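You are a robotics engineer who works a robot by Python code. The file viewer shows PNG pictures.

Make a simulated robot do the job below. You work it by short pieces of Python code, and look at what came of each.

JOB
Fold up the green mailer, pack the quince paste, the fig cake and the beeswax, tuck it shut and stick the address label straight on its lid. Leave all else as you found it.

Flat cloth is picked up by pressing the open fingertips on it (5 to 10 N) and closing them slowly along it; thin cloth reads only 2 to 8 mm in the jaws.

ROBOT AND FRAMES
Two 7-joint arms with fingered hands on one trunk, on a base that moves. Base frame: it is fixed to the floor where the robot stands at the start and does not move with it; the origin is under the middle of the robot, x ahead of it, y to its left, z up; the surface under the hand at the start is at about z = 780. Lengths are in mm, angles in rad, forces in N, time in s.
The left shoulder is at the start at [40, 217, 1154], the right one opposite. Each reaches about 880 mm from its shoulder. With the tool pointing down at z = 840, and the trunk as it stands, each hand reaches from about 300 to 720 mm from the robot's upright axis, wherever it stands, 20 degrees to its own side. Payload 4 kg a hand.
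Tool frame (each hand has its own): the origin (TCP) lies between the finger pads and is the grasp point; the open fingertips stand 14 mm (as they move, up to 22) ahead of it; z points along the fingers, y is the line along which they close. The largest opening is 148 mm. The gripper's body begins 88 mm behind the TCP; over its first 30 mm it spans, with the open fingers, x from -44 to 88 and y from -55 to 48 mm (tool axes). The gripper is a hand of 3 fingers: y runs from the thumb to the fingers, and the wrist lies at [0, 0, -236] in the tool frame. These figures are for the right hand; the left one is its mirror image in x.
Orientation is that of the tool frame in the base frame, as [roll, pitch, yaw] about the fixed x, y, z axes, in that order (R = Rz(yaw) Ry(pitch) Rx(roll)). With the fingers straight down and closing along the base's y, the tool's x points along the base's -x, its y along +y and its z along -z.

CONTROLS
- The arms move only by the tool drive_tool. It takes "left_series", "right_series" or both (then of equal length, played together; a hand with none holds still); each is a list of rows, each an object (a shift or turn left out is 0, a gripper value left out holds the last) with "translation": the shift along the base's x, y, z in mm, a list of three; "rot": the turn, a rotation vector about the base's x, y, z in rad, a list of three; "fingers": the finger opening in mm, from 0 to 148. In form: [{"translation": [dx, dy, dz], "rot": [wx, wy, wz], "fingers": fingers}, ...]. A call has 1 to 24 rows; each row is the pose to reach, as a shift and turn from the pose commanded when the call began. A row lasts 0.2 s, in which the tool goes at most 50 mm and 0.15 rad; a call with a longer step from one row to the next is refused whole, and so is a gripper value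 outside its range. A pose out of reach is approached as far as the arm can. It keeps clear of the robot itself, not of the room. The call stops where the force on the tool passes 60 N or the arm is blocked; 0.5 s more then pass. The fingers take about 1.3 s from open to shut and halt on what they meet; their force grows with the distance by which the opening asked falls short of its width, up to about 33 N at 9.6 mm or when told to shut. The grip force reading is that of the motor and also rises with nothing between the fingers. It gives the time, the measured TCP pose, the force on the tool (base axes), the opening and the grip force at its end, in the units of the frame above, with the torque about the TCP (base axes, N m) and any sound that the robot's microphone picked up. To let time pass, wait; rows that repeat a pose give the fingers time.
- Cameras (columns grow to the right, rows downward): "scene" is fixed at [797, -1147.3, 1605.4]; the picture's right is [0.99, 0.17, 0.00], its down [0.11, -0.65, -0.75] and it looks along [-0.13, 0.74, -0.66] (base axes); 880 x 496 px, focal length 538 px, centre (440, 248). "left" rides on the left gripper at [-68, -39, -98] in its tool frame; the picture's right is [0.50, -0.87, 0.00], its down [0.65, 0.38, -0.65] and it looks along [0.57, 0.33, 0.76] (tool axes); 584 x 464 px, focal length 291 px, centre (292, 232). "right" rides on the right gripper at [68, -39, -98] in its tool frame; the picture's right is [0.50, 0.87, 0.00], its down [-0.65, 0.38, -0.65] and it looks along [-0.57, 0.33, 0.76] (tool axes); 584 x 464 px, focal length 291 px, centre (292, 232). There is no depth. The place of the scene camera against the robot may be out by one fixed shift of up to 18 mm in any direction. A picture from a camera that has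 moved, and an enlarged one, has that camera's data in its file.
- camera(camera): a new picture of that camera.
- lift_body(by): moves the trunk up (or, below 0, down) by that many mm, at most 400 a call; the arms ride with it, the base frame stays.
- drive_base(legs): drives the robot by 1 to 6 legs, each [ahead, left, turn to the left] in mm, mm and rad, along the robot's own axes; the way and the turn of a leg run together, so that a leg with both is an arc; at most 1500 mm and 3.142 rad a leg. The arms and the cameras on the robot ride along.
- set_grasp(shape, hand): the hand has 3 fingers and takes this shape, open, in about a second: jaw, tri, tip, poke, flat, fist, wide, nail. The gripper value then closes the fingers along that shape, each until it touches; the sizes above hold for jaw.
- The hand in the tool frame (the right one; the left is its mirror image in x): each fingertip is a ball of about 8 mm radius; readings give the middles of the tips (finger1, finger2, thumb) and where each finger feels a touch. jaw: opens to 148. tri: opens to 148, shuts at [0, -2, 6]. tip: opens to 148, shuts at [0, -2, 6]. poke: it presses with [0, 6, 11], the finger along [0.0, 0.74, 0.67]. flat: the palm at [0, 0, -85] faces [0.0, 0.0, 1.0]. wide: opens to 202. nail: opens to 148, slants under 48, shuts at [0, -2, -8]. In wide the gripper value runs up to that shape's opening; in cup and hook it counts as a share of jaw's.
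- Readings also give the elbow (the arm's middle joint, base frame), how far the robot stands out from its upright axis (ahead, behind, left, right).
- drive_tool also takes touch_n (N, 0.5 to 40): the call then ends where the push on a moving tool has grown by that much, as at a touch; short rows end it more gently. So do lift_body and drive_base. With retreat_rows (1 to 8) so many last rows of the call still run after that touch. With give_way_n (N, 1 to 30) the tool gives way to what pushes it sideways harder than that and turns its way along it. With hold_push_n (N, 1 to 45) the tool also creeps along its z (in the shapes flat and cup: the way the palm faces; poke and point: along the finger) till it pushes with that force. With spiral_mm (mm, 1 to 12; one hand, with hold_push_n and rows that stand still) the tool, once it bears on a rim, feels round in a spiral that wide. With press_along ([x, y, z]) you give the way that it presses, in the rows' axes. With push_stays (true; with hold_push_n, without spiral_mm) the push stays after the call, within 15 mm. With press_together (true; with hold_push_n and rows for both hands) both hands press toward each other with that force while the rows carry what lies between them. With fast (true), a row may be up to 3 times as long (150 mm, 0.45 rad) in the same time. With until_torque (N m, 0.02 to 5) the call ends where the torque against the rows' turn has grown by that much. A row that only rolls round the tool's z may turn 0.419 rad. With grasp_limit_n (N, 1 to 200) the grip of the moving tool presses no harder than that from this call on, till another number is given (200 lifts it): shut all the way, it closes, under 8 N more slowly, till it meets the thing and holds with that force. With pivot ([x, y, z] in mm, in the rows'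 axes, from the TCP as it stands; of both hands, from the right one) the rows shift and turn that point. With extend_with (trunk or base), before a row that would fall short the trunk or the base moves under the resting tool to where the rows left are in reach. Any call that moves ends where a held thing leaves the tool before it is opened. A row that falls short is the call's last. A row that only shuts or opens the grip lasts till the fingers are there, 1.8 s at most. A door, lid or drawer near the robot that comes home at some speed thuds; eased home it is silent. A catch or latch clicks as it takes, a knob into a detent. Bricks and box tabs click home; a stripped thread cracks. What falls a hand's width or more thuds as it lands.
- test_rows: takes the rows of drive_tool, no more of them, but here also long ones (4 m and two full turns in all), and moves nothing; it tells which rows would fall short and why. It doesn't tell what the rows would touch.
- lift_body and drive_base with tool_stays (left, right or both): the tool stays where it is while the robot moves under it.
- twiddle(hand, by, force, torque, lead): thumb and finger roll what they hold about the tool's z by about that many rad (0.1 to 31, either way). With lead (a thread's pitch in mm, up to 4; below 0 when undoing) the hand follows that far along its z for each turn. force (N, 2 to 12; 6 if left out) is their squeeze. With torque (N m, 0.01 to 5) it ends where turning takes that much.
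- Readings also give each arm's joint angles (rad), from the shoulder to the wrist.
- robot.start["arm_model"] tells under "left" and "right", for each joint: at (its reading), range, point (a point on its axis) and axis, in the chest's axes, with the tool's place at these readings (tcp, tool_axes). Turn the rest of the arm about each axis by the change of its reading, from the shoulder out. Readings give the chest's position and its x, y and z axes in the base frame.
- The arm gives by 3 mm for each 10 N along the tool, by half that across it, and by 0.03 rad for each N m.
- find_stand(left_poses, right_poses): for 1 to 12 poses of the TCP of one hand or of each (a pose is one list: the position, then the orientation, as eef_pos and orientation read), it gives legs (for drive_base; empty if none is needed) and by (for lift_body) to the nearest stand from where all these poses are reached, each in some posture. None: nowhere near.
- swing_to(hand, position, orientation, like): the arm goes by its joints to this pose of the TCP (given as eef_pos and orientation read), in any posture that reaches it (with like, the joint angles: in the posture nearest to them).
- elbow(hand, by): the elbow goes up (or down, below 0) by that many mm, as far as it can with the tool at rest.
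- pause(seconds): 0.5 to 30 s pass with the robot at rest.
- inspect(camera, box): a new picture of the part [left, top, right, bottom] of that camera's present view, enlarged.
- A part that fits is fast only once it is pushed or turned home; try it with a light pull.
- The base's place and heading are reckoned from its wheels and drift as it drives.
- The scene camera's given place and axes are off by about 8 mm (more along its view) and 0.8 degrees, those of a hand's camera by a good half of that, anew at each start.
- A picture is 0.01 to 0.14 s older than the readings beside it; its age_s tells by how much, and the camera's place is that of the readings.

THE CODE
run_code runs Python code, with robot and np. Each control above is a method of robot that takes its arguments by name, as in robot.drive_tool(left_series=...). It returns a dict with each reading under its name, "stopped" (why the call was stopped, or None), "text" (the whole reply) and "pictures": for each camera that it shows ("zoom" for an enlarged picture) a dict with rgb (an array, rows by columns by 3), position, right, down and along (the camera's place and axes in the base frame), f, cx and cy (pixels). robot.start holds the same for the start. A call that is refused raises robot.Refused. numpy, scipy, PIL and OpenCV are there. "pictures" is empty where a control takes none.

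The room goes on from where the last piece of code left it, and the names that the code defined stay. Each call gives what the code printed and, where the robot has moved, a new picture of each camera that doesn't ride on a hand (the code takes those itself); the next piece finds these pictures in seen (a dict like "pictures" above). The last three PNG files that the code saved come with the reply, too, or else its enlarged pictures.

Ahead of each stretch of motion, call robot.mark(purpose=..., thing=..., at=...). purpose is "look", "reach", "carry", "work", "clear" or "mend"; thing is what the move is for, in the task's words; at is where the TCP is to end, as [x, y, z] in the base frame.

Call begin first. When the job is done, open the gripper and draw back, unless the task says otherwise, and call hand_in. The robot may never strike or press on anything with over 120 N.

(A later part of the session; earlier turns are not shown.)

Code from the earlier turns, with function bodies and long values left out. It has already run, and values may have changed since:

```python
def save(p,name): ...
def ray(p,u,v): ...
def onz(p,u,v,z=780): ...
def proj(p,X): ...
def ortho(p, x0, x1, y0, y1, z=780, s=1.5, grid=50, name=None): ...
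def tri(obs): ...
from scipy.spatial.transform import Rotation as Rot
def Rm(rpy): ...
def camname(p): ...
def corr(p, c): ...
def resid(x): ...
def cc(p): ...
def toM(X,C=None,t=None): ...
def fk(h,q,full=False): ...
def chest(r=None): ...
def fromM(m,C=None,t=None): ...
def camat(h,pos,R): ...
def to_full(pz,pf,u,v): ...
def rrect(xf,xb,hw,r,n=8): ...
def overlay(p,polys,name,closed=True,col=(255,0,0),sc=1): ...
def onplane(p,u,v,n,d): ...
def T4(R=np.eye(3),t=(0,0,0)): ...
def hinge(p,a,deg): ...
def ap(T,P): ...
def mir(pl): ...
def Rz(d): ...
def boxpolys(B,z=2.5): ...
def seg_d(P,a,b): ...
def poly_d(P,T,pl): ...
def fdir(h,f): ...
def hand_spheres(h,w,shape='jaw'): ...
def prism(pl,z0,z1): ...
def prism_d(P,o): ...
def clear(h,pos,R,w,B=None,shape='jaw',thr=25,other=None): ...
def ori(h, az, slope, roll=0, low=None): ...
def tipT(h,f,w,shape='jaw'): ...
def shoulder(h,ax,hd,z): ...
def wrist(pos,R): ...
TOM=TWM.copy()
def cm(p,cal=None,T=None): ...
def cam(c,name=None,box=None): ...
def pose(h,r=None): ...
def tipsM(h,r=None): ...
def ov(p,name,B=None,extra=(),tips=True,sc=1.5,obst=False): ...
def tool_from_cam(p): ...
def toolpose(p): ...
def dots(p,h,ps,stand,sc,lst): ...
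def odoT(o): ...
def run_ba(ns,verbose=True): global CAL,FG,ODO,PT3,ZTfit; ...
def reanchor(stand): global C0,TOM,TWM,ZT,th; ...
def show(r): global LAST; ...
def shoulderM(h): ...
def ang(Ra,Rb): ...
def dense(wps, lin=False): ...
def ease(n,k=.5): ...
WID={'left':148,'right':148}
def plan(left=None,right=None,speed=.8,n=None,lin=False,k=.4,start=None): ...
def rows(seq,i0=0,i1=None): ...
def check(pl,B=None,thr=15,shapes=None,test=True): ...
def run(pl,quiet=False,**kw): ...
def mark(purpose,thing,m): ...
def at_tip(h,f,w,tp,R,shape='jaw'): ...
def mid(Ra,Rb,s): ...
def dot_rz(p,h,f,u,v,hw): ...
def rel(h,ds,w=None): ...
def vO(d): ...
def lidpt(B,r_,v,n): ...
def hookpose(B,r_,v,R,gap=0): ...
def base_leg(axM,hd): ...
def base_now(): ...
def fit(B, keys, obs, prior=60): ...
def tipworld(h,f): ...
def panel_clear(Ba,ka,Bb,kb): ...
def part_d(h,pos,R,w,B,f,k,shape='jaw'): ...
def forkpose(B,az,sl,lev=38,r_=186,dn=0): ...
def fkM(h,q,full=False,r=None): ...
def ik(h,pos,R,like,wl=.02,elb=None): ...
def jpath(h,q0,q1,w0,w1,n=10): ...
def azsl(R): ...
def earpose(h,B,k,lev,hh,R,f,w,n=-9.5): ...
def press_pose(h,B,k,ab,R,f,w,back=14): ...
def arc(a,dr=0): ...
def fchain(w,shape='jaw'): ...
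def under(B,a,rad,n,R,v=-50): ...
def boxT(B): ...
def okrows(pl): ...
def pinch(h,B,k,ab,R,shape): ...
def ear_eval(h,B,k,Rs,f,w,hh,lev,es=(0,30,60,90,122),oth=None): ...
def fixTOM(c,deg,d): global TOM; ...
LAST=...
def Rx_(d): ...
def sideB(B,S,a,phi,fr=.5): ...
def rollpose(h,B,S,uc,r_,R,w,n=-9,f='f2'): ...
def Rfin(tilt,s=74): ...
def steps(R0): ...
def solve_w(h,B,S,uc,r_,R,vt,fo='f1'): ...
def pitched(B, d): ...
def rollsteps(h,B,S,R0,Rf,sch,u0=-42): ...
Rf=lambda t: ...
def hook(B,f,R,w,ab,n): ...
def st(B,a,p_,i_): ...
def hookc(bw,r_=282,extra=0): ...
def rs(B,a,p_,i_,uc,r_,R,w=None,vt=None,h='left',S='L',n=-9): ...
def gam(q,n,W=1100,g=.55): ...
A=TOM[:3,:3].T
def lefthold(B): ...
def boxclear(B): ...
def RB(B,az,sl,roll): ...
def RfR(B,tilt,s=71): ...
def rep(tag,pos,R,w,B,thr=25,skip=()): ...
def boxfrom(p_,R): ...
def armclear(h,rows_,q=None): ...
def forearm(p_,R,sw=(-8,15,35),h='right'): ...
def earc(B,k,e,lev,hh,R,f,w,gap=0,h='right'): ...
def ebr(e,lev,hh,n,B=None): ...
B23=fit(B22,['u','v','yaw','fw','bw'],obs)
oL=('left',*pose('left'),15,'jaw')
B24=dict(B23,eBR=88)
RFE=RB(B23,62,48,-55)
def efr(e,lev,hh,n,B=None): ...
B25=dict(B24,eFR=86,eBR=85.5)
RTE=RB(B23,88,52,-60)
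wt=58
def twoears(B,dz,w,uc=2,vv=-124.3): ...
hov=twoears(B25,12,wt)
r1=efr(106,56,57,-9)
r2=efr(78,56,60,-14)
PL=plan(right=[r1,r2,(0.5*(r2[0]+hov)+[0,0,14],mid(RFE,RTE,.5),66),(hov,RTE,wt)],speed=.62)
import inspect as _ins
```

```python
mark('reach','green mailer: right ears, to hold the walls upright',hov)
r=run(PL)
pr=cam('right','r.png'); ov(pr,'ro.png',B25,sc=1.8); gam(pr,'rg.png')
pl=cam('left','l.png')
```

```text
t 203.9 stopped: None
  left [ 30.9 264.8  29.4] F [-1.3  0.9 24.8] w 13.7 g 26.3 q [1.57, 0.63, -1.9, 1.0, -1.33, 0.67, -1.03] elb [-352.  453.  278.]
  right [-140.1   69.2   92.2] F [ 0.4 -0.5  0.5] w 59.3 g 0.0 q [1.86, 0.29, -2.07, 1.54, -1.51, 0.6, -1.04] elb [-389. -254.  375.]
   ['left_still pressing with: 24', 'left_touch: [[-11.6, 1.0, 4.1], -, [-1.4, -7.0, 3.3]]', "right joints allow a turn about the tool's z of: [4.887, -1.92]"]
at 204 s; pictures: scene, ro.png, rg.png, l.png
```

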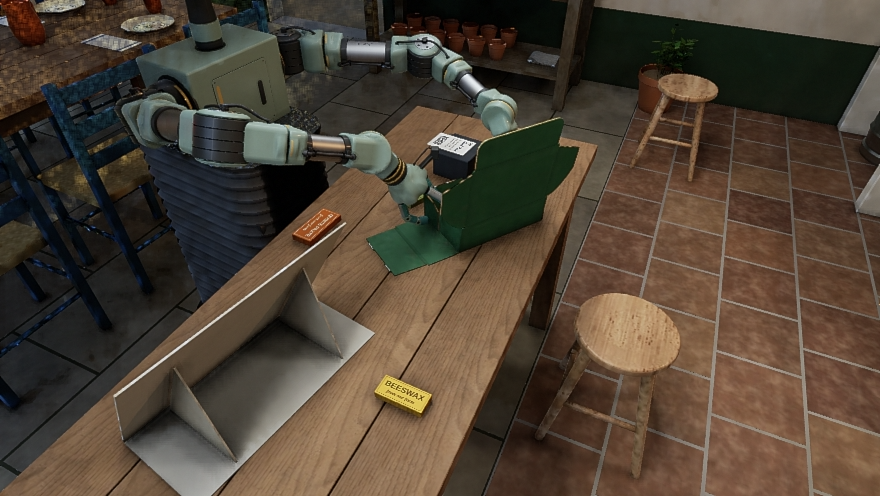

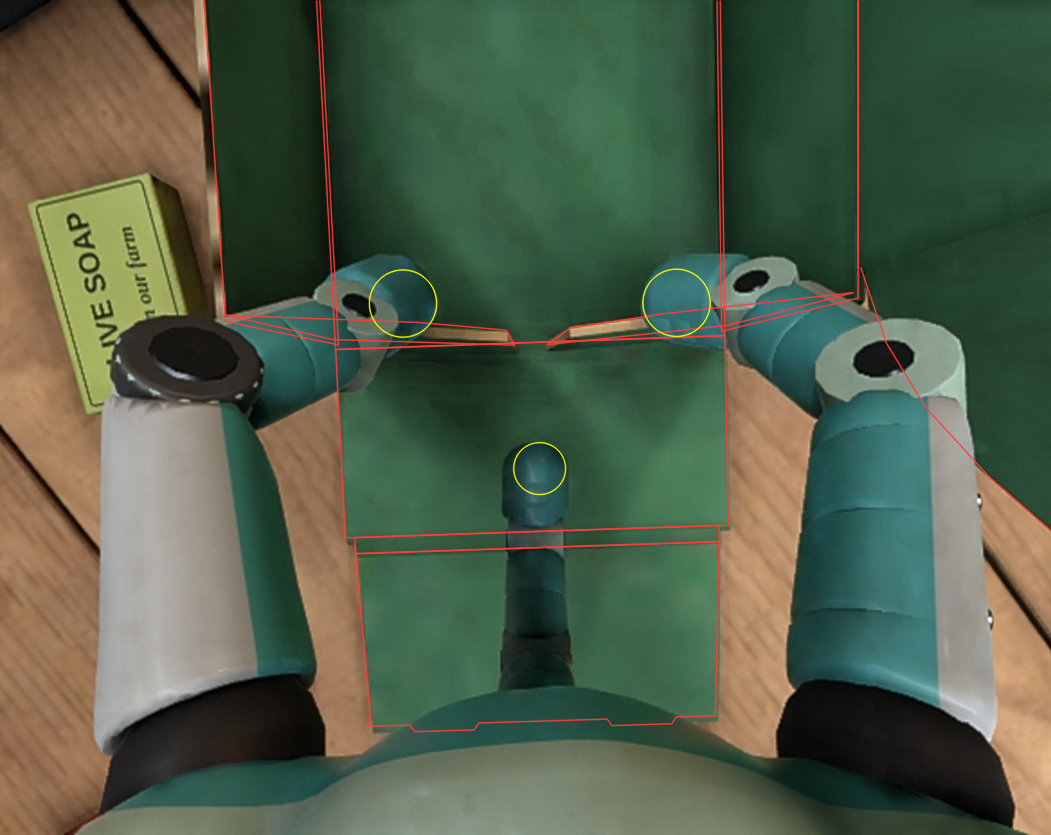

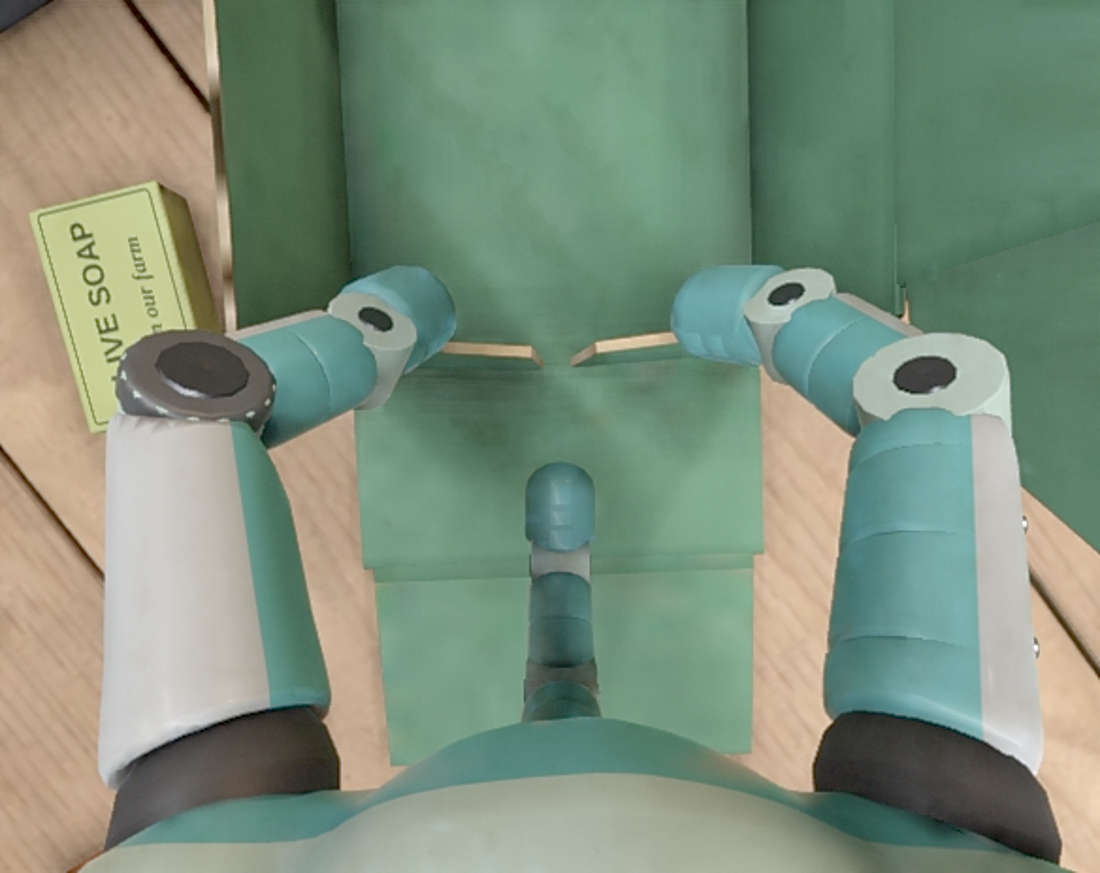

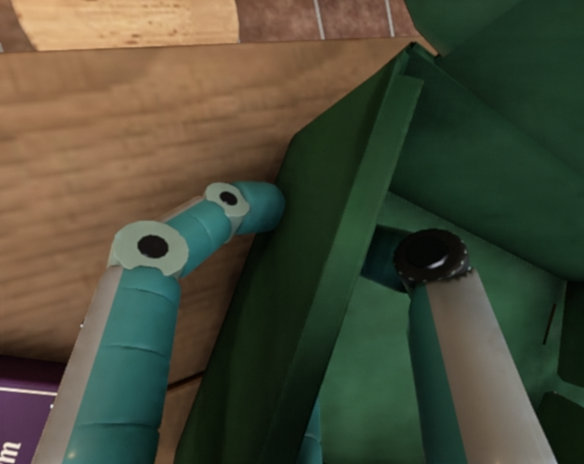

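```python
B26=fit(B25,['eFR','eBR'],[(pr,1.8,'eFR',(-141.5,-198,1.4),(508,336)),(pr,1.8,'eBR',(141.5,-198,1.4),(571,332))])
T=boxT(B26); Ti=np.linalg.inv(T['base'])
for f,X in tipsM('right').items(): print(f,ap(Ti,X))
for k,sg in (('eFR',-1),('eBR',1)):
    print(k,[ap(Ti@T[k],[sg*a,-b,1.4]).round(1).tolist() for a,b in ((158,121),(154.5,174),(141.5,198))])
for f,X in tipsM('left').items(): print('L',f,ap(Ti,X))
p_,R=pose('left'); print(ap(Ti,p_), T['base'][:3,:3].T@R)
print(LAST['text'])
```

```text
{'eFR': 85.4, 'eBR': 85.4} res [-1.3 -0.  -0.6  0.1]
f1 [  34.6 -124.3   98.4]
f2 [   1.3 -168.    64.3]
th [ -30.3 -122.2   98.6]
eFR [[-84.8, -121.1, 77.4], [-31.9, -125.3, 75.9], [-7.5, -127.3, 63.8]]
eBR [[89.8, -121.1, 77.1], [36.9, -125.4, 79.0], [11.7, -127.3, 68.5]]
L f1 [ 38.  130.   29.7]
L f2 [ 30.  111.1  27.3]
L th [ 38.4 111.7  32. ]
[ 30.6 116.3  29.4] [[-0.4 -0.6  0.7]
 [-0.9  0.5 -0. ]
 [-0.3 -0.6 -0.7]]
time_s: 203.9
left_eef_pos: [850.1, 1.7, 808.6]
left_orientation: [-2.479, 0.344, -2.884]
left_wrist_force: [-1.0, 1.2, 24.8]
left_still pressing with: 24
left_ft_torque: [0.85, 0.59, 0.04]
left_width: 13.7
left_grip_force: 26.3
left_shape: jaw
left_fingertips: [[-14.8, 2.3, 4.4], [5.4, -1.2, 1.3], [-0.1, -8.8, 3.4]]
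left_touch: [[-11.6, 1.0, 4.1], -, [-1.4, -7.0, 3.3]]
left_joint angles: [1.567, 0.63, -1.901, 1.002, -1.33, 0.67, -1.033]
left_elbow: [529.4, 283.6, 1056.9]
right_eef_pos: [633.8, -142.3, 871.4]
right_orientation: [-2.767, -0.559, 0.03]
right_wrist_force: [0.2, -0.6, 0.5]
right_ft_torque: [-0.01, 0.0, 0.01]
right_width: 59.3
right_grip_force: 0.0
right_shape: jaw
right_fingertips: [[32.5, 18.8, 6.5], [-32.2, 19.7, 5.9], [-0.2, -37.4, 6.4]]
right_joint angles: [1.862, 0.288, -2.072, 1.539, -1.511, 0.604, -1.045]
right_elbow: [308.9, -388.6, 1154.6]
right joints allow a turn about the tool's z of: [4.887, -1.92]
trunk travel left (down, up): [-235.0, 271.0]
robot x, y, heading: [53.5, 25.0, -0.371]
stands out: [781.0, 276.0, 480.0, 371.0]
chest position: [56.6, 26.8, 1065.5]
chest axes: [[0.9321, -0.3621, -0.0016], [0.3621, 0.9321, 0.0004], [0.0014, -0.001, 1.0]]
at 204 s; pictures: none, as the robot has not moved
```

```python
tg=twoears(B26,3,70,uc=2.5,vv=-125.9)+ (np.array([0,0,0.]))
# correct for the measured offset of the tips from the model
off=(tipsM('right')['f1']+tipsM('right')['th'])/2-(pose('right')[0]+RTE@(tipT('right','f1',58)+tipT('right','th',58))/2)
print(off)
tg=tg-off
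PL=plan(right=[(tg,RTE,70)],n=3)
mark('work','green mailer: press the right ears down to stand the walls upright',tg-[0,0,6])
r=run(PL,quiet=True)
print({f:ap(Ti,X).round(1).tolist() for f,X in tipsM('right').items()})
r=robot.drive_tool(right_series=rel('right',[[0,0,0]]*5),hold_push_n=9,press_along=(A@np.array([0,0,-1.])).tolist(),push_stays=True); show(r)
print({f:ap(Ti,X).round(1).tolist() for f,X in tipsM('right').items()})
pr=cam('right','r.png'); ov(pr,'ro.png',B26,sc=1.8)
```

```text
[ 0.3  0.3 -0.3]
{'f1': [38.7, -127.1, 89.6], 'f2': [-1.2, -176.5, 50.6], 'th': [-34.9, -125.1, 90.8]}
t 206.4 stopped: None
  left [ 30.9 264.8  29.4] F [-0.2 -0.1 23.7] w 13.7 g 26.0 q [1.57, 0.63, -1.9, 0.99, -1.33, 0.67, -1.04] elb [-352.  451.  274.]
  right [-142.5   66.    77.6] F [-1.7  0.4  8.9] w 70.6 g 0.0 q [1.85, 0.29, -2.1, 1.56, -1.57, 0.55, -0.98] elb [-390. -256.  369.]
   ['left_mean force: [-0.73, 0.62, 23.75]', 'left_still pressing with: 24', 'left_touch: [[-11.0, 0.6, 3.5], -, -]', 'right_mean force: [-0.87, 0.8, 5.58]', 'right_still pressing with: 9', 'right_touch: [[37.4, 23.2, 14.7], -, -]', "right joints allow a turn about the tool's z of: [4.887, -1.92]"]
{'f1': [38.7, -124.5, 90.2], 'f2': [-0.3, -175.4, 46.2], 'th': [-34.8, -124.8, 86.7]}
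at 206 s; pictures: scene, r.png, ro.png
```

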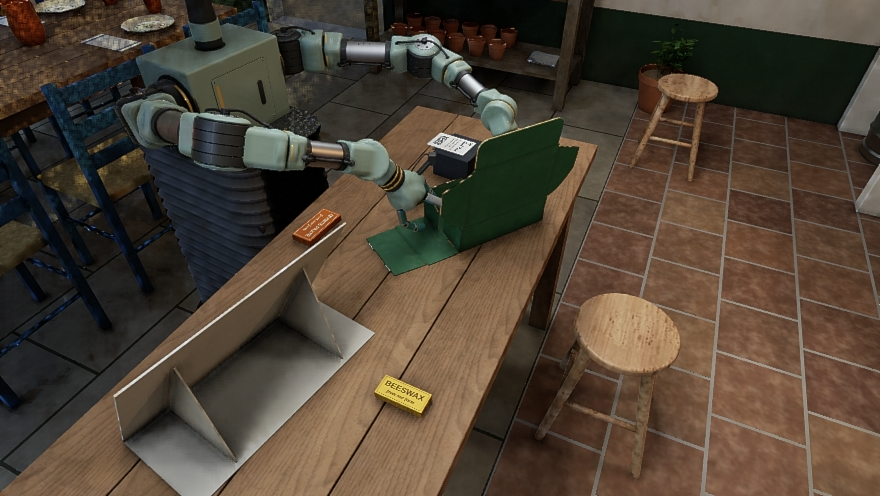

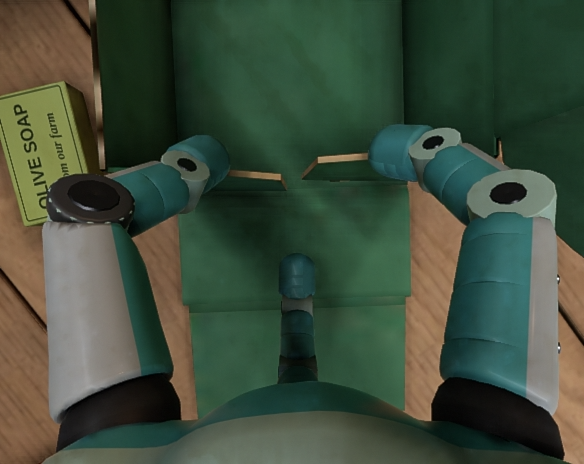

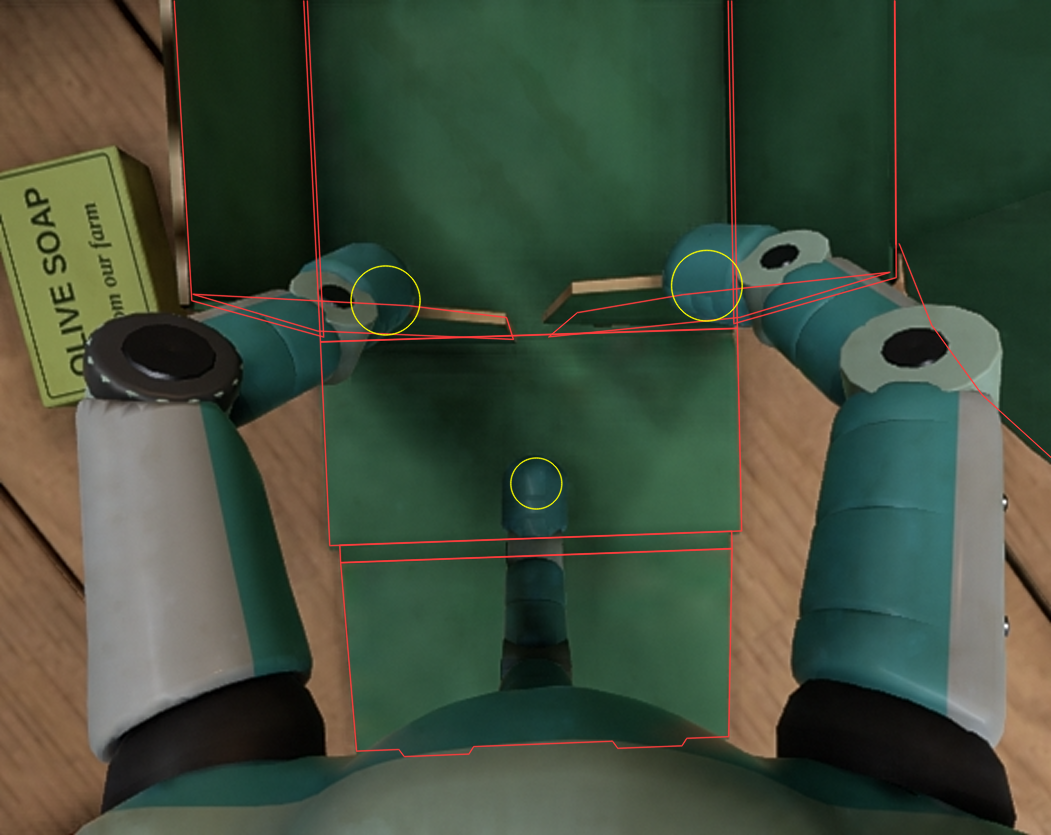

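```python
DN=(A@np.array([0,0,-1.])).tolist()
def bx(): 
    Ti_=np.linalg.inv(boxT(B26)['base'])
    for h in ('left','right'): print(h,'tcp',ap(Ti_,pose(h)[0]).round(1).tolist(),{f:ap(Ti_,X).round(1).tolist() for f,X in tipsM(h).items()})
q0=cam('left',None,[330,20,470,130])
mark('work','green mailer: press the left wall ridge down',pose('left')[0]-[0,0,3])
r=robot.drive_tool(left_series=rel('left',[[0,0,0]]*6,w=25),hold_push_n=26,press_along=DN,push_stays=True); WID['left']=25; show(r); bx()
q1=cam('left',None,[330,20,470,130]); gam(q0,'a.png',800); gam(q1,'b.png',800)
pr=cam('right'); ov(pr,'ro.png',B26,sc=1.8)
```

```text
t 208.8 stopped: None
  left [ 30.1 265.6  25.5] F [ 0.4  1.8 26.2] w 22.3 g 0.0 q [1.57, 0.61, -1.91, 0.97, -1.33, 0.71, -1.06] elb [-350.  442.  277.]
  right [-143.4   66.1   77.8] F [-2.5  0.7  8. ] w 72.2 g 2.5 q [1.84, 0.29, -2.1, 1.56, -1.57, 0.55, -0.98] elb [-392. -257.  369.]
   ['left_mean force: [0.88, 1.01, 23.62]', 'left_still pressing with: 26', 'right_mean force: [-2.49, 2.64, 8.22]', 'right_still pressing with: 9', 'right_touch: [[38.0, 29.5, 15.2], -, [-3.9, -40.6, 10.7]]', "left joints allow a turn about the tool's z of: [1.92, -4.538]"]
left tcp [29.4, 116.5, 25.5] {'f1': [36.5, 134.7, 24.1], 'f2': [25.4, 108.8, 21.1], 'th': [41.9, 108.7, 30.1]}
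right tcp [0.5, -146.3, 77.8] {'f1': [42.5, -125.8, 86.7], 'f2': [-1.2, -176.0, 46.6], 'th': [-35.7, -125.3, 86.8]}
at 210 s; pictures: scene, a.png, b.png, ro.png
```

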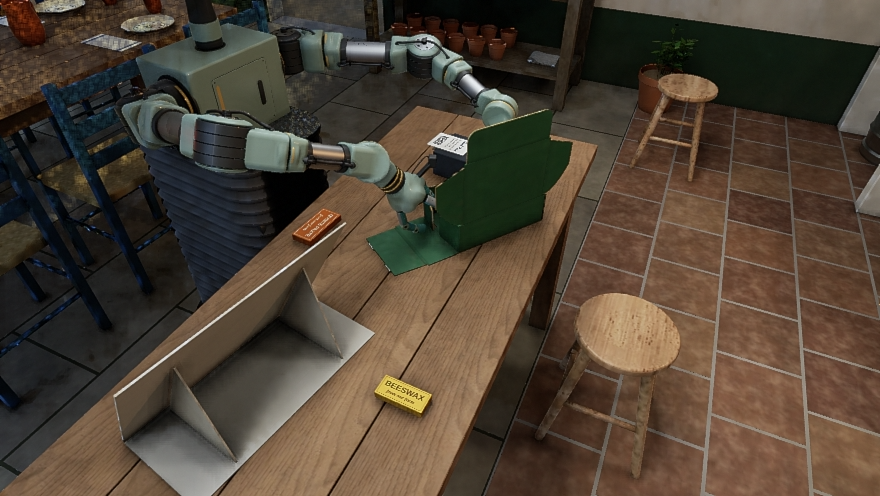

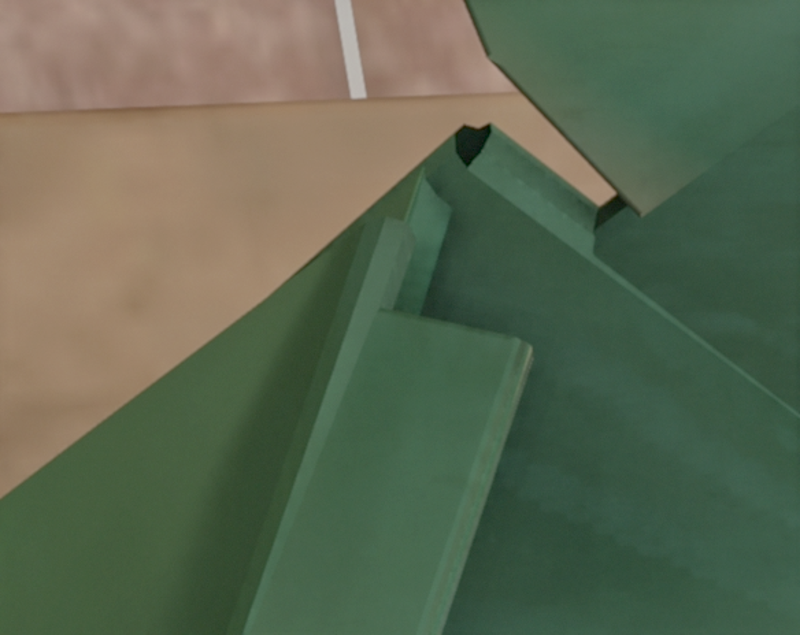

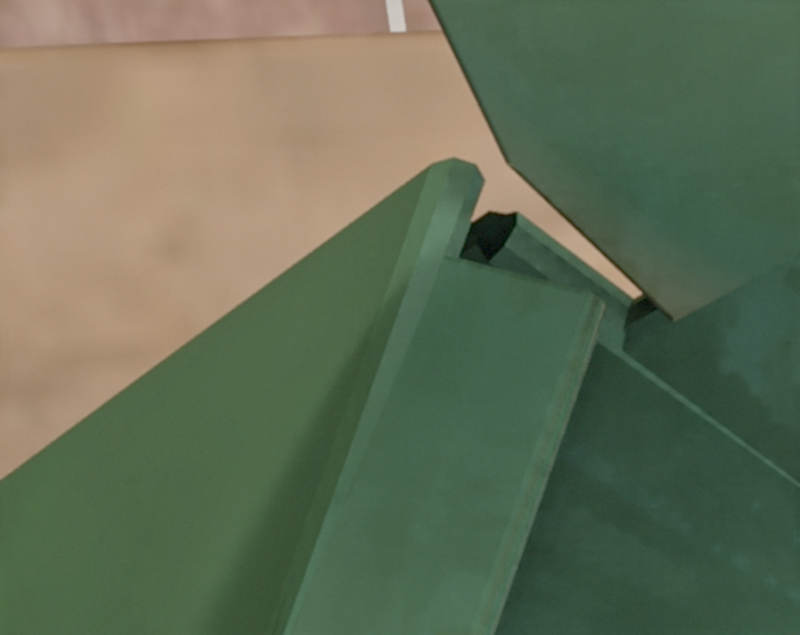

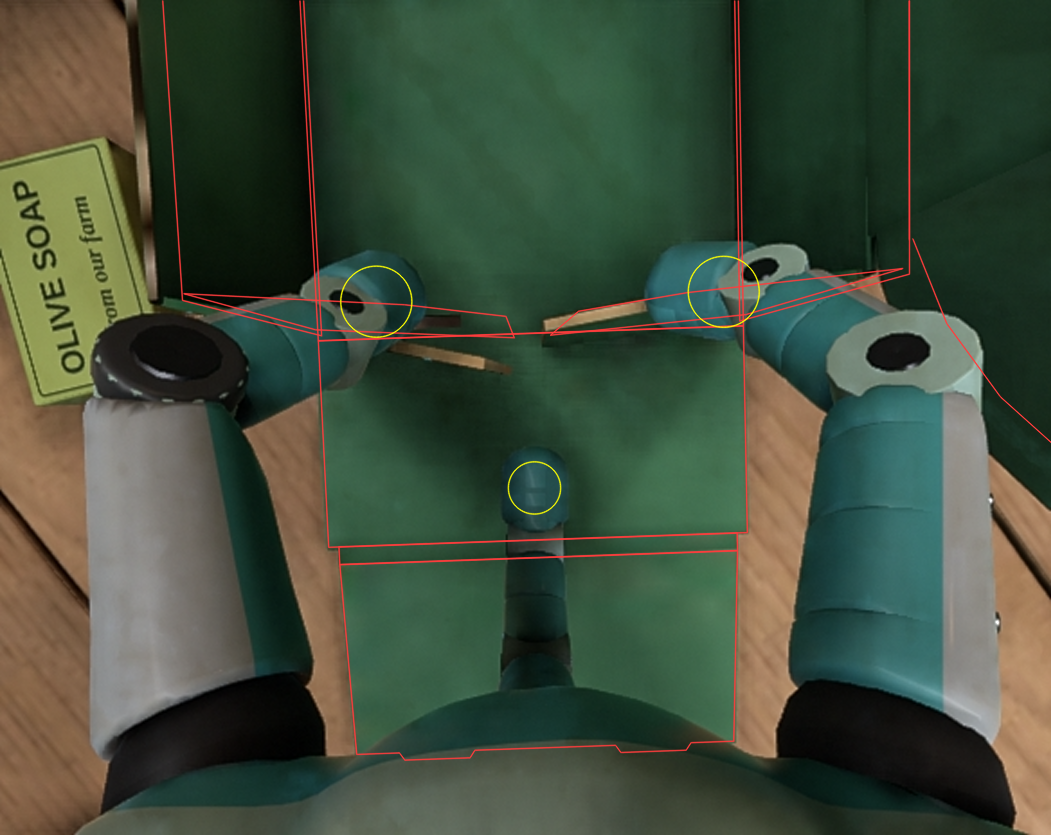

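```python
print(LAST['text'])
pl=cam('left'); gam(pl,'lg.png'); 
ps=cam('scene',None,[400,120,580,270]); gam(ps,'sg.png')
pr=cam('right'); gam(pr,'rg.png')
```

```text
time_s: 208.8
left_eef_pos: [849.5, 2.7, 804.7]
left_orientation: [-2.505, 0.332, -2.896]
left_wrist_force: [0.8, 1.6, 26.2]
left_mean force: [0.88, 1.01, 23.62]
left_still pressing with: 26
left_ft_torque: [1.55, 1.23, -0.16]
left_width: 22.3
left_grip_force: 0.0
left_shape: jaw
left_fingertips: [[-18.0, 5.8, 5.2], [9.6, 0.9, 0.9], [-0.1, -14.7, 4.8]]
left_joint angles: [1.569, 0.613, -1.908, 0.974, -1.328, 0.709, -1.056]
left_elbow: [529.4, 272.8, 1056.5]
right_eef_pos: [629.8, -144.4, 857.0]
right_orientation: [-2.772, -0.577, 0.037]
right_wrist_force: [-2.2, 1.3, 8.0]
right_mean force: [-2.49, 2.64, 8.22]
right_still pressing with: 9
right_ft_torque: [-0.12, -0.31, 0.04]
right_width: 72.2
right_grip_force: 2.5
right_shape: jaw
right_fingertips: [[40.1, 24.7, 7.0], [-37.5, 20.5, 5.8], [0.2, -42.5, 5.0]]
right_touch: [[38.0, 29.5, 15.2], -, [-3.9, -40.6, 10.7]]
right_joint angles: [1.845, 0.293, -2.098, 1.564, -1.573, 0.552, -0.981]
right_elbow: [305.6, -391.0, 1147.8]
left joints allow a turn about the tool's z of: [1.92, -4.538]
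trunk travel left (down, up): [-235.0, 271.0]
robot x, y, heading: [53.5, 25.0, -0.371]
stands out: [781.0, 276.0, 475.0, 373.0]
chest position: [54.3, 27.7, 1066.9]
chest axes: [[0.9321, -0.3621, -0.0006], [0.3621, 0.9321, 0.0002], [0.0005, -0.0004, 1.0]]
at 210 s; pictures: lg.png, sg.png, rg.png
```

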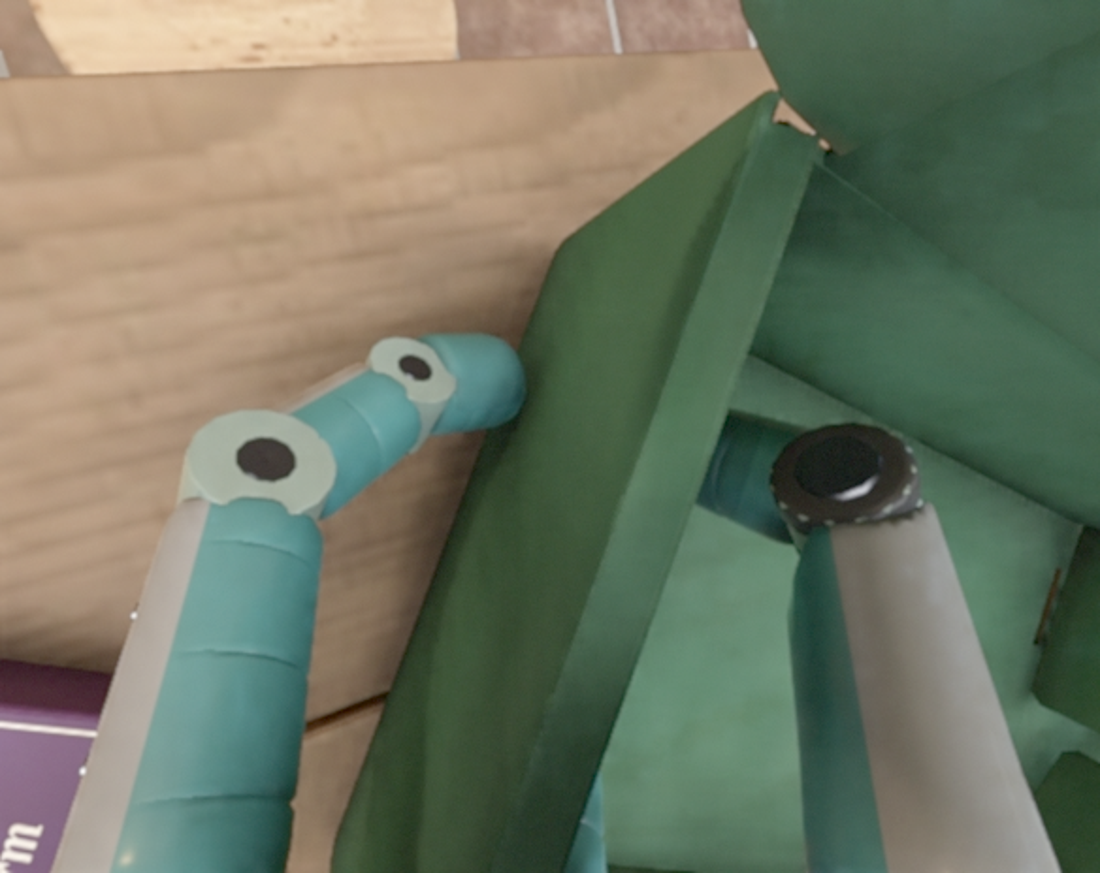

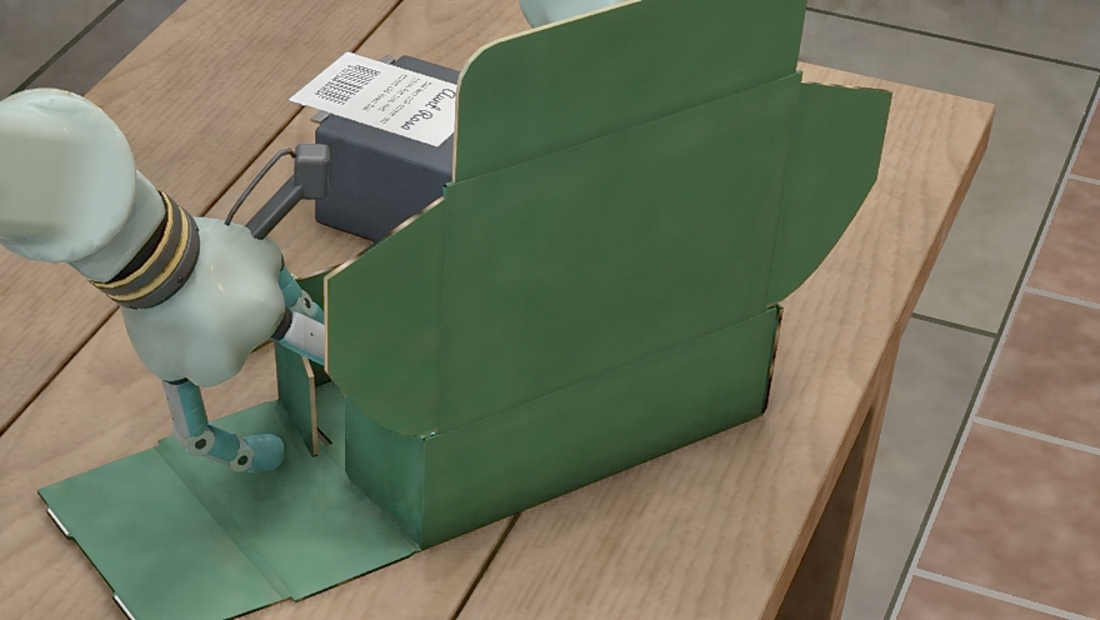

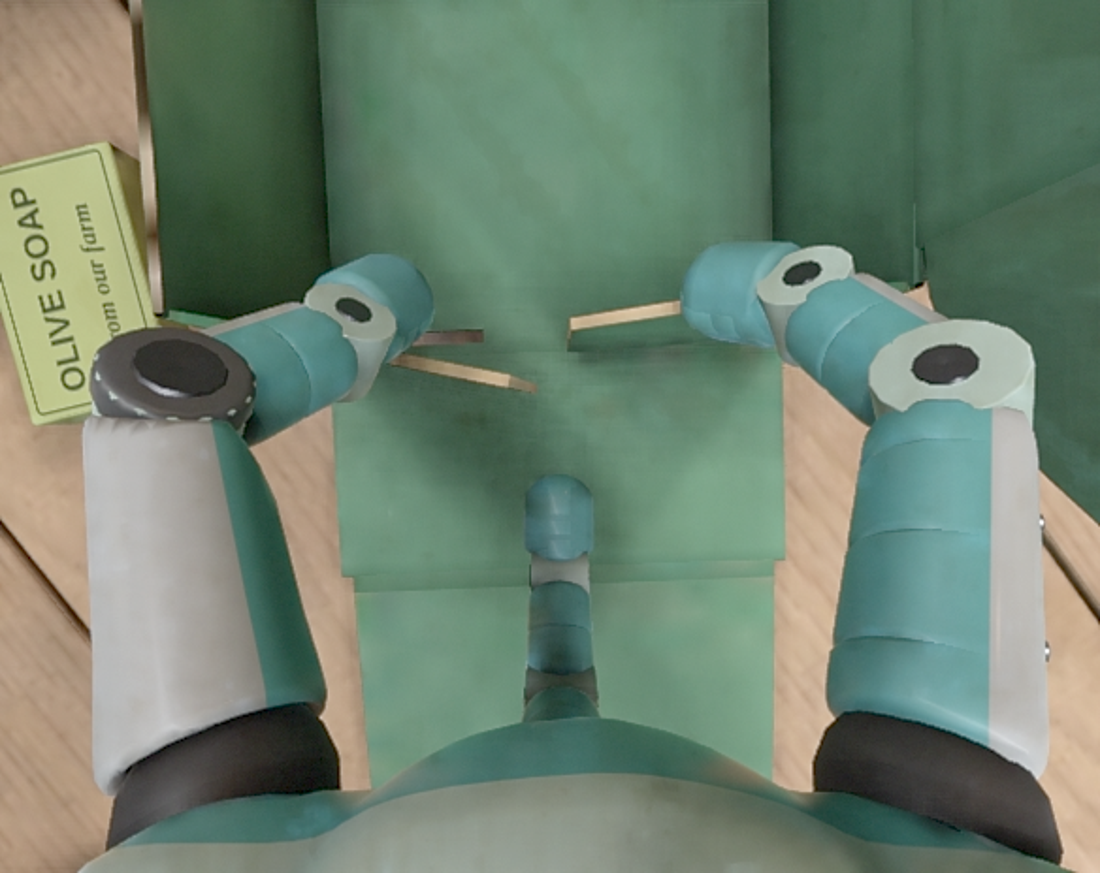

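```python
Tb=boxT(B26)['base']; Ti=np.linalg.inv(Tb)
def toB(p):
    q=cm(p); q=dict(q); q['position']=ap(Ti,q['position'])
    for k in ('right','down','along'): q[k]=Ti[:3,:3]@q[k]
    return q
for q,pts in ((q0,[(380,310),(518,340),(532,346),(388,217)]),(q1,[(445,257),(592,292),(605,303),(432,165)])):
    qb=toB(q); s=800/q['rgb'].shape[1]; print('cam',qb['position'].round(1),q['rgb'].shape)
    for (u,v) in pts: print('  ',onplane(qb,u/s,v/s,[1,0,0],78).round(1))
# palm contact point drop
p_,R=pose('left'); p0,R0=lefthold(B26)
F=np.array(LAST['left_wrist_force']); Tq=np.array(LAST['left_ft_torque']); Fm=Ti[:3,:3]@TOM[:3,:3]@F; Tm=Ti[:3,:3]@TOM[:3,:3]@Tq
print(Fm,Tm,'lever',np.cross(Fm,Tm)/(Fm@Fm)*1000)
c=ap(Ti,p_)+np.cross(Fm,Tm)/(Fm@Fm)*1000; c[2]=84; print(c); ct=R.T@(ap(Tb,c)-p_); print(ct)
pp=np.array([30.9,264.8,29.4]); Rp=TOM[:3,:3]@Rm([-2.479,0.344,-2.884]); print(ap(Ti,pp+Rp@ct))
```

```text
cam [ 24.3 158.7 146.6] (464, 584, 3)
   [ 78.  124.4  83.4]
   [ 78.  119.1  86.5]
   [ 78.  118.5  86.7]
   [ 78.  127.9  87.8]
cam [ 25.8 158.  142.2] (464, 584, 3)
   [ 78.  123.6  81.6]
   [ 78.  118.2  84.6]
   [ 78.  117.3  84.6]
   [ 78.  127.5  85. ]
[-0.7  1.6 26.2] [ 0.1  2.  -0.2] lever [-75.5   2.   -2.2]
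[-46.1 118.5  84. ]
[ 10.5  16.3 -93.6]
[-46.6 118.1  85.9]
at 210 s; pictures: none, as the robot has not moved
```

```python
p_,R=pose('right')
for c in ([38.0,29.5,15.2],[-3.9,-40.6,10.7]): print(ap(Ti,p_+R@np.array(c)).round(1))
s=1100/584
B27=fit(dict(B26,fw=83,bw=91,eFR=80),['fw','bw','eFR','eBR'],[(pr,s,'eFR',(-141.5,-198,1.4),(511,381)),(pr,s,'eBR',(141.5,-198,1.4),(571,324)),(pr,s,'fw',(-160,-122,1.4),(155,312))])
ov(pr,'ro.png',B27,sc=1.8)
z=cam('right',None,[160,120,400,260]); gam(z,'z.png')
ov(ps,'so.png',B27,sc=1.3)
```

```text
[  45.7 -124.    77.7]
[ -36.  -125.2   79.6]
{'fw': 84.7, 'bw': 91.7, 'eFR': 75.1, 'eBR': 86.2} res [-2.7 -0.4  0.   0.   1.8 -4.4]
at 210 s; pictures: ro.png, z.png, so.png
```

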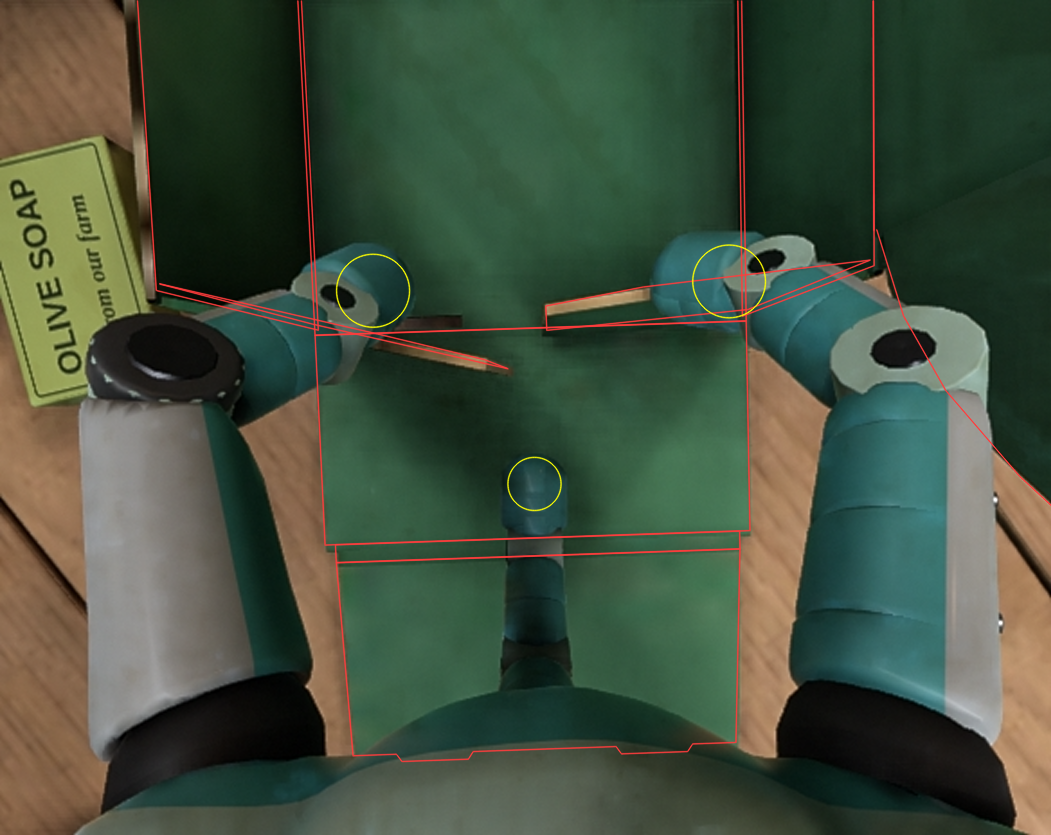

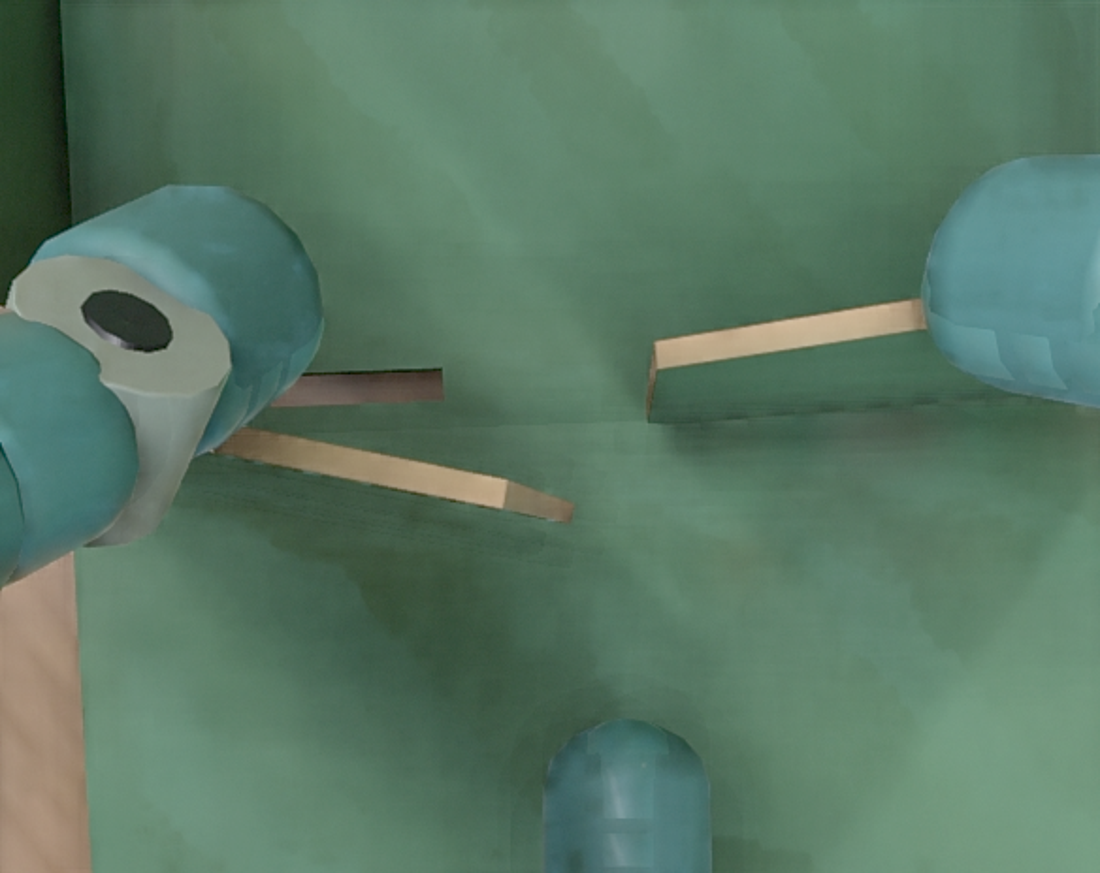

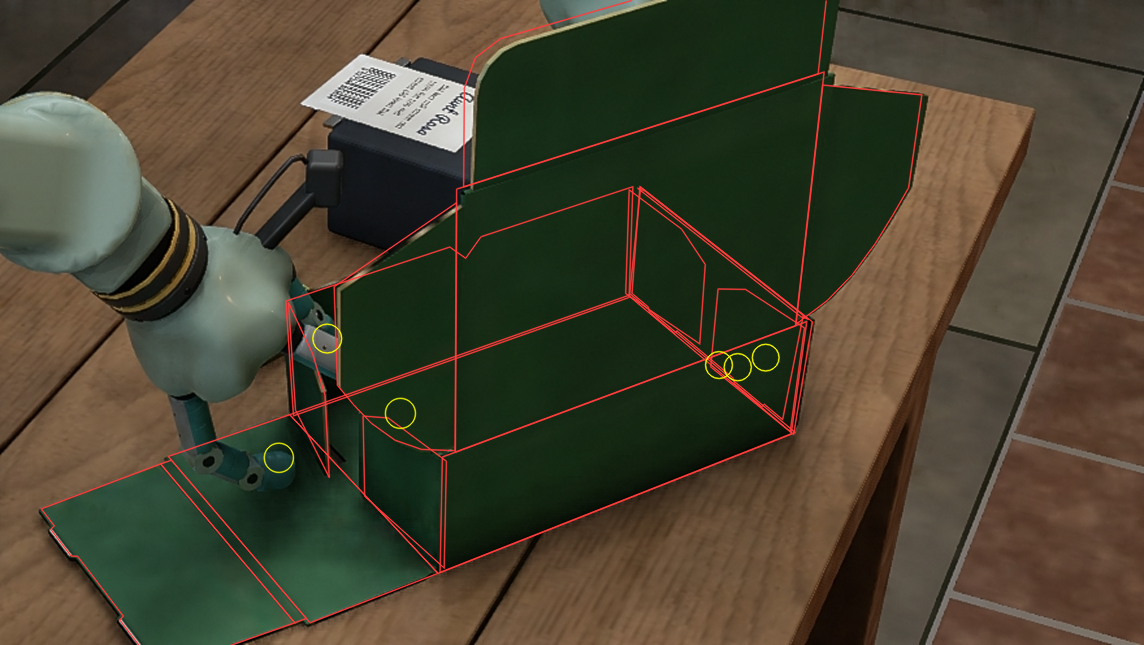

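```python
def rock(h,c,rv,n=3,w=None,d=(0,0,0),hold=0):
    # rows turning hand h about point c (M) by rotation vector rv (box axes, deg)
    p_,R=pose(h); out=[]
    for s in list(ease(n))+[1]*hold:
        v=Tb[:3,:3]@np.radians(np.array(rv,float))*s; Q=Rot.from_rotvec(v).as_matrix()
        out.append(dict(translation=(A@(c+Q@(p_-c)-p_+Tb[:3,:3]@np.array(d,float)*s)).tolist(),rot=(A@v).tolist(),**({} if w is None else {'fingers':w})))
    return out
c=tipsM('right')['f1']
mark('mend','green mailer: thumb onto the front right ear',pose('right')[0])
r=robot.drive_tool(right_series=rock('right',c,[0,5.2,1.6],n=3,hold=1),hold_push_n=7,press_along=DN,push_stays=True); show(r); bx()
z=cam('right',None,[130,110,430,270]); gam(z,'z.png')
```

```text
t 211.7 stopped: None
  left [ 30.  265.5  25.4] F [ 1.9  2.  25.2] w 22.3 g 0.1 q [1.57, 0.61, -1.91, 0.97, -1.33, 0.71, -1.06] elb [-350.  442.  277.]
  right [-144.    65.5   74.6] F [-3.6  2.3 10.3] w 69.8 g 0.1 q [1.77, 0.33, -2.0, 1.49, -1.41, 0.65, -1.24] elb [-388. -264.  346.]
   ['left_still pressing with: 26', 'right_still pressing with: 7', 'right_touch: [[35.0, 23.6, 9.8], -, -]', "right joints allow a turn about the tool's z of: [5.061, -1.745]"]
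left tcp [29.4, 116.4, 25.4] {'f1': [36.6, 134.6, 24.0], 'f2': [25.4, 108.7, 21.0], 'th': [41.9, 108.6, 30.0]}
right tcp [0.3, -147.1, 74.6] {'f1': [37.7, -125.7, 81.5], 'f2': [-3.2, -176.9, 43.6], 'th': [-35.5, -127.1, 86.8]}
at 212 s; pictures: scene, z.png
```

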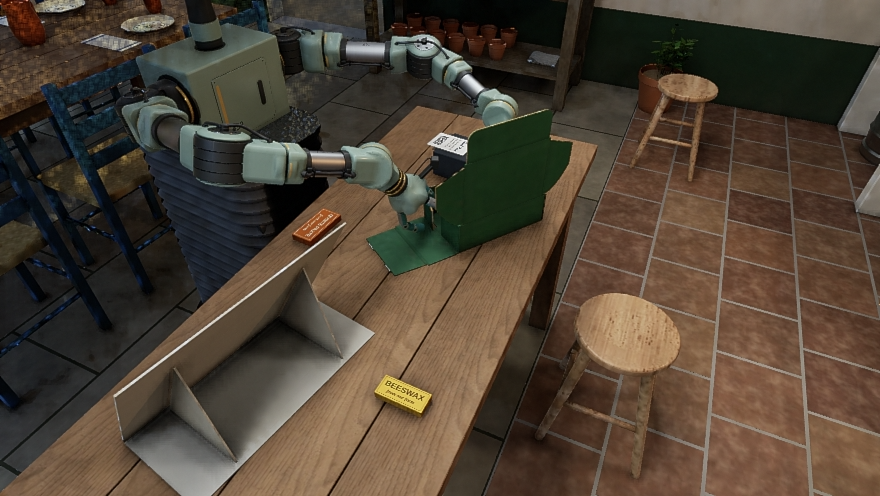

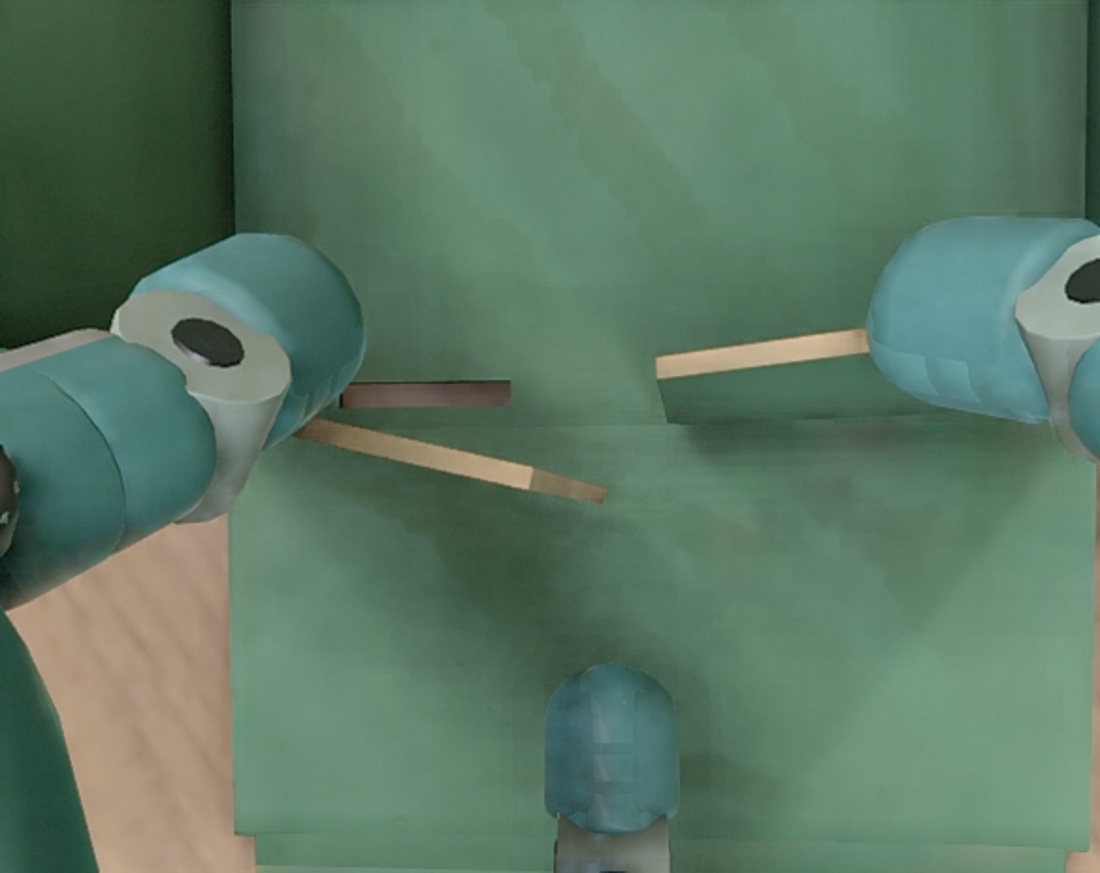

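```python
p_,R=pose('right')
print(part_d('right',p_,R,70,B27,'th','eFR'),part_d('right',p_,R,70,B27,'f1','eBR'))
c=tipsM('right')['f1']
r=robot.drive_tool(right_series=rock('right',c,[0,4.8,0],n=3,hold=1),hold_push_n=7,press_along=DN,push_stays=True); show(r); bx()
z=cam('right',None,[130,110,430,270]); gam(z,'z.png')
```

```text
(np.float64(0.9304143427845304), array([-162. , -174.2,   10. ])) (np.float64(-2.9672236521032467), array([ 162.1, -162.7,   -1.3]))
t 213.1 stopped: None
  left [ 29.9 265.4  25.4] F [ 1.7  2.1 25.3] w 22.3 g 0.1 q [1.57, 0.61, -1.91, 0.97, -1.33, 0.71, -1.06] elb [-350.  442.  277.]
  right [-145.4   66.8   79.9] F [-3.3  2.2  9.7] w 69.0 g 0.1 q [1.73, 0.34, -1.93, 1.44, -1.31, 0.73, -1.36] elb [-390. -269.  334.]
   ['left_still pressing with: 26', 'right_still pressing with: 7', 'right_touch: [[33.8, 26.6, 11.3], -, -]', "right joints allow a turn about the tool's z of: [5.236, -1.571]"]
left tcp [29.3, 116.3, 25.4] {'f1': [36.5, 134.5, 23.9], 'f2': [25.3, 108.6, 21.1], 'th': [41.9, 108.5, 29.9]}
right tcp [-1.6, -146.8, 79.9] {'f1': [36.1, -127.3, 81.8], 'f2': [-7.5, -176.5, 49.1], 'th': [-36.3, -127.0, 95.1]}
at 213 s; pictures: scene, z.png
```

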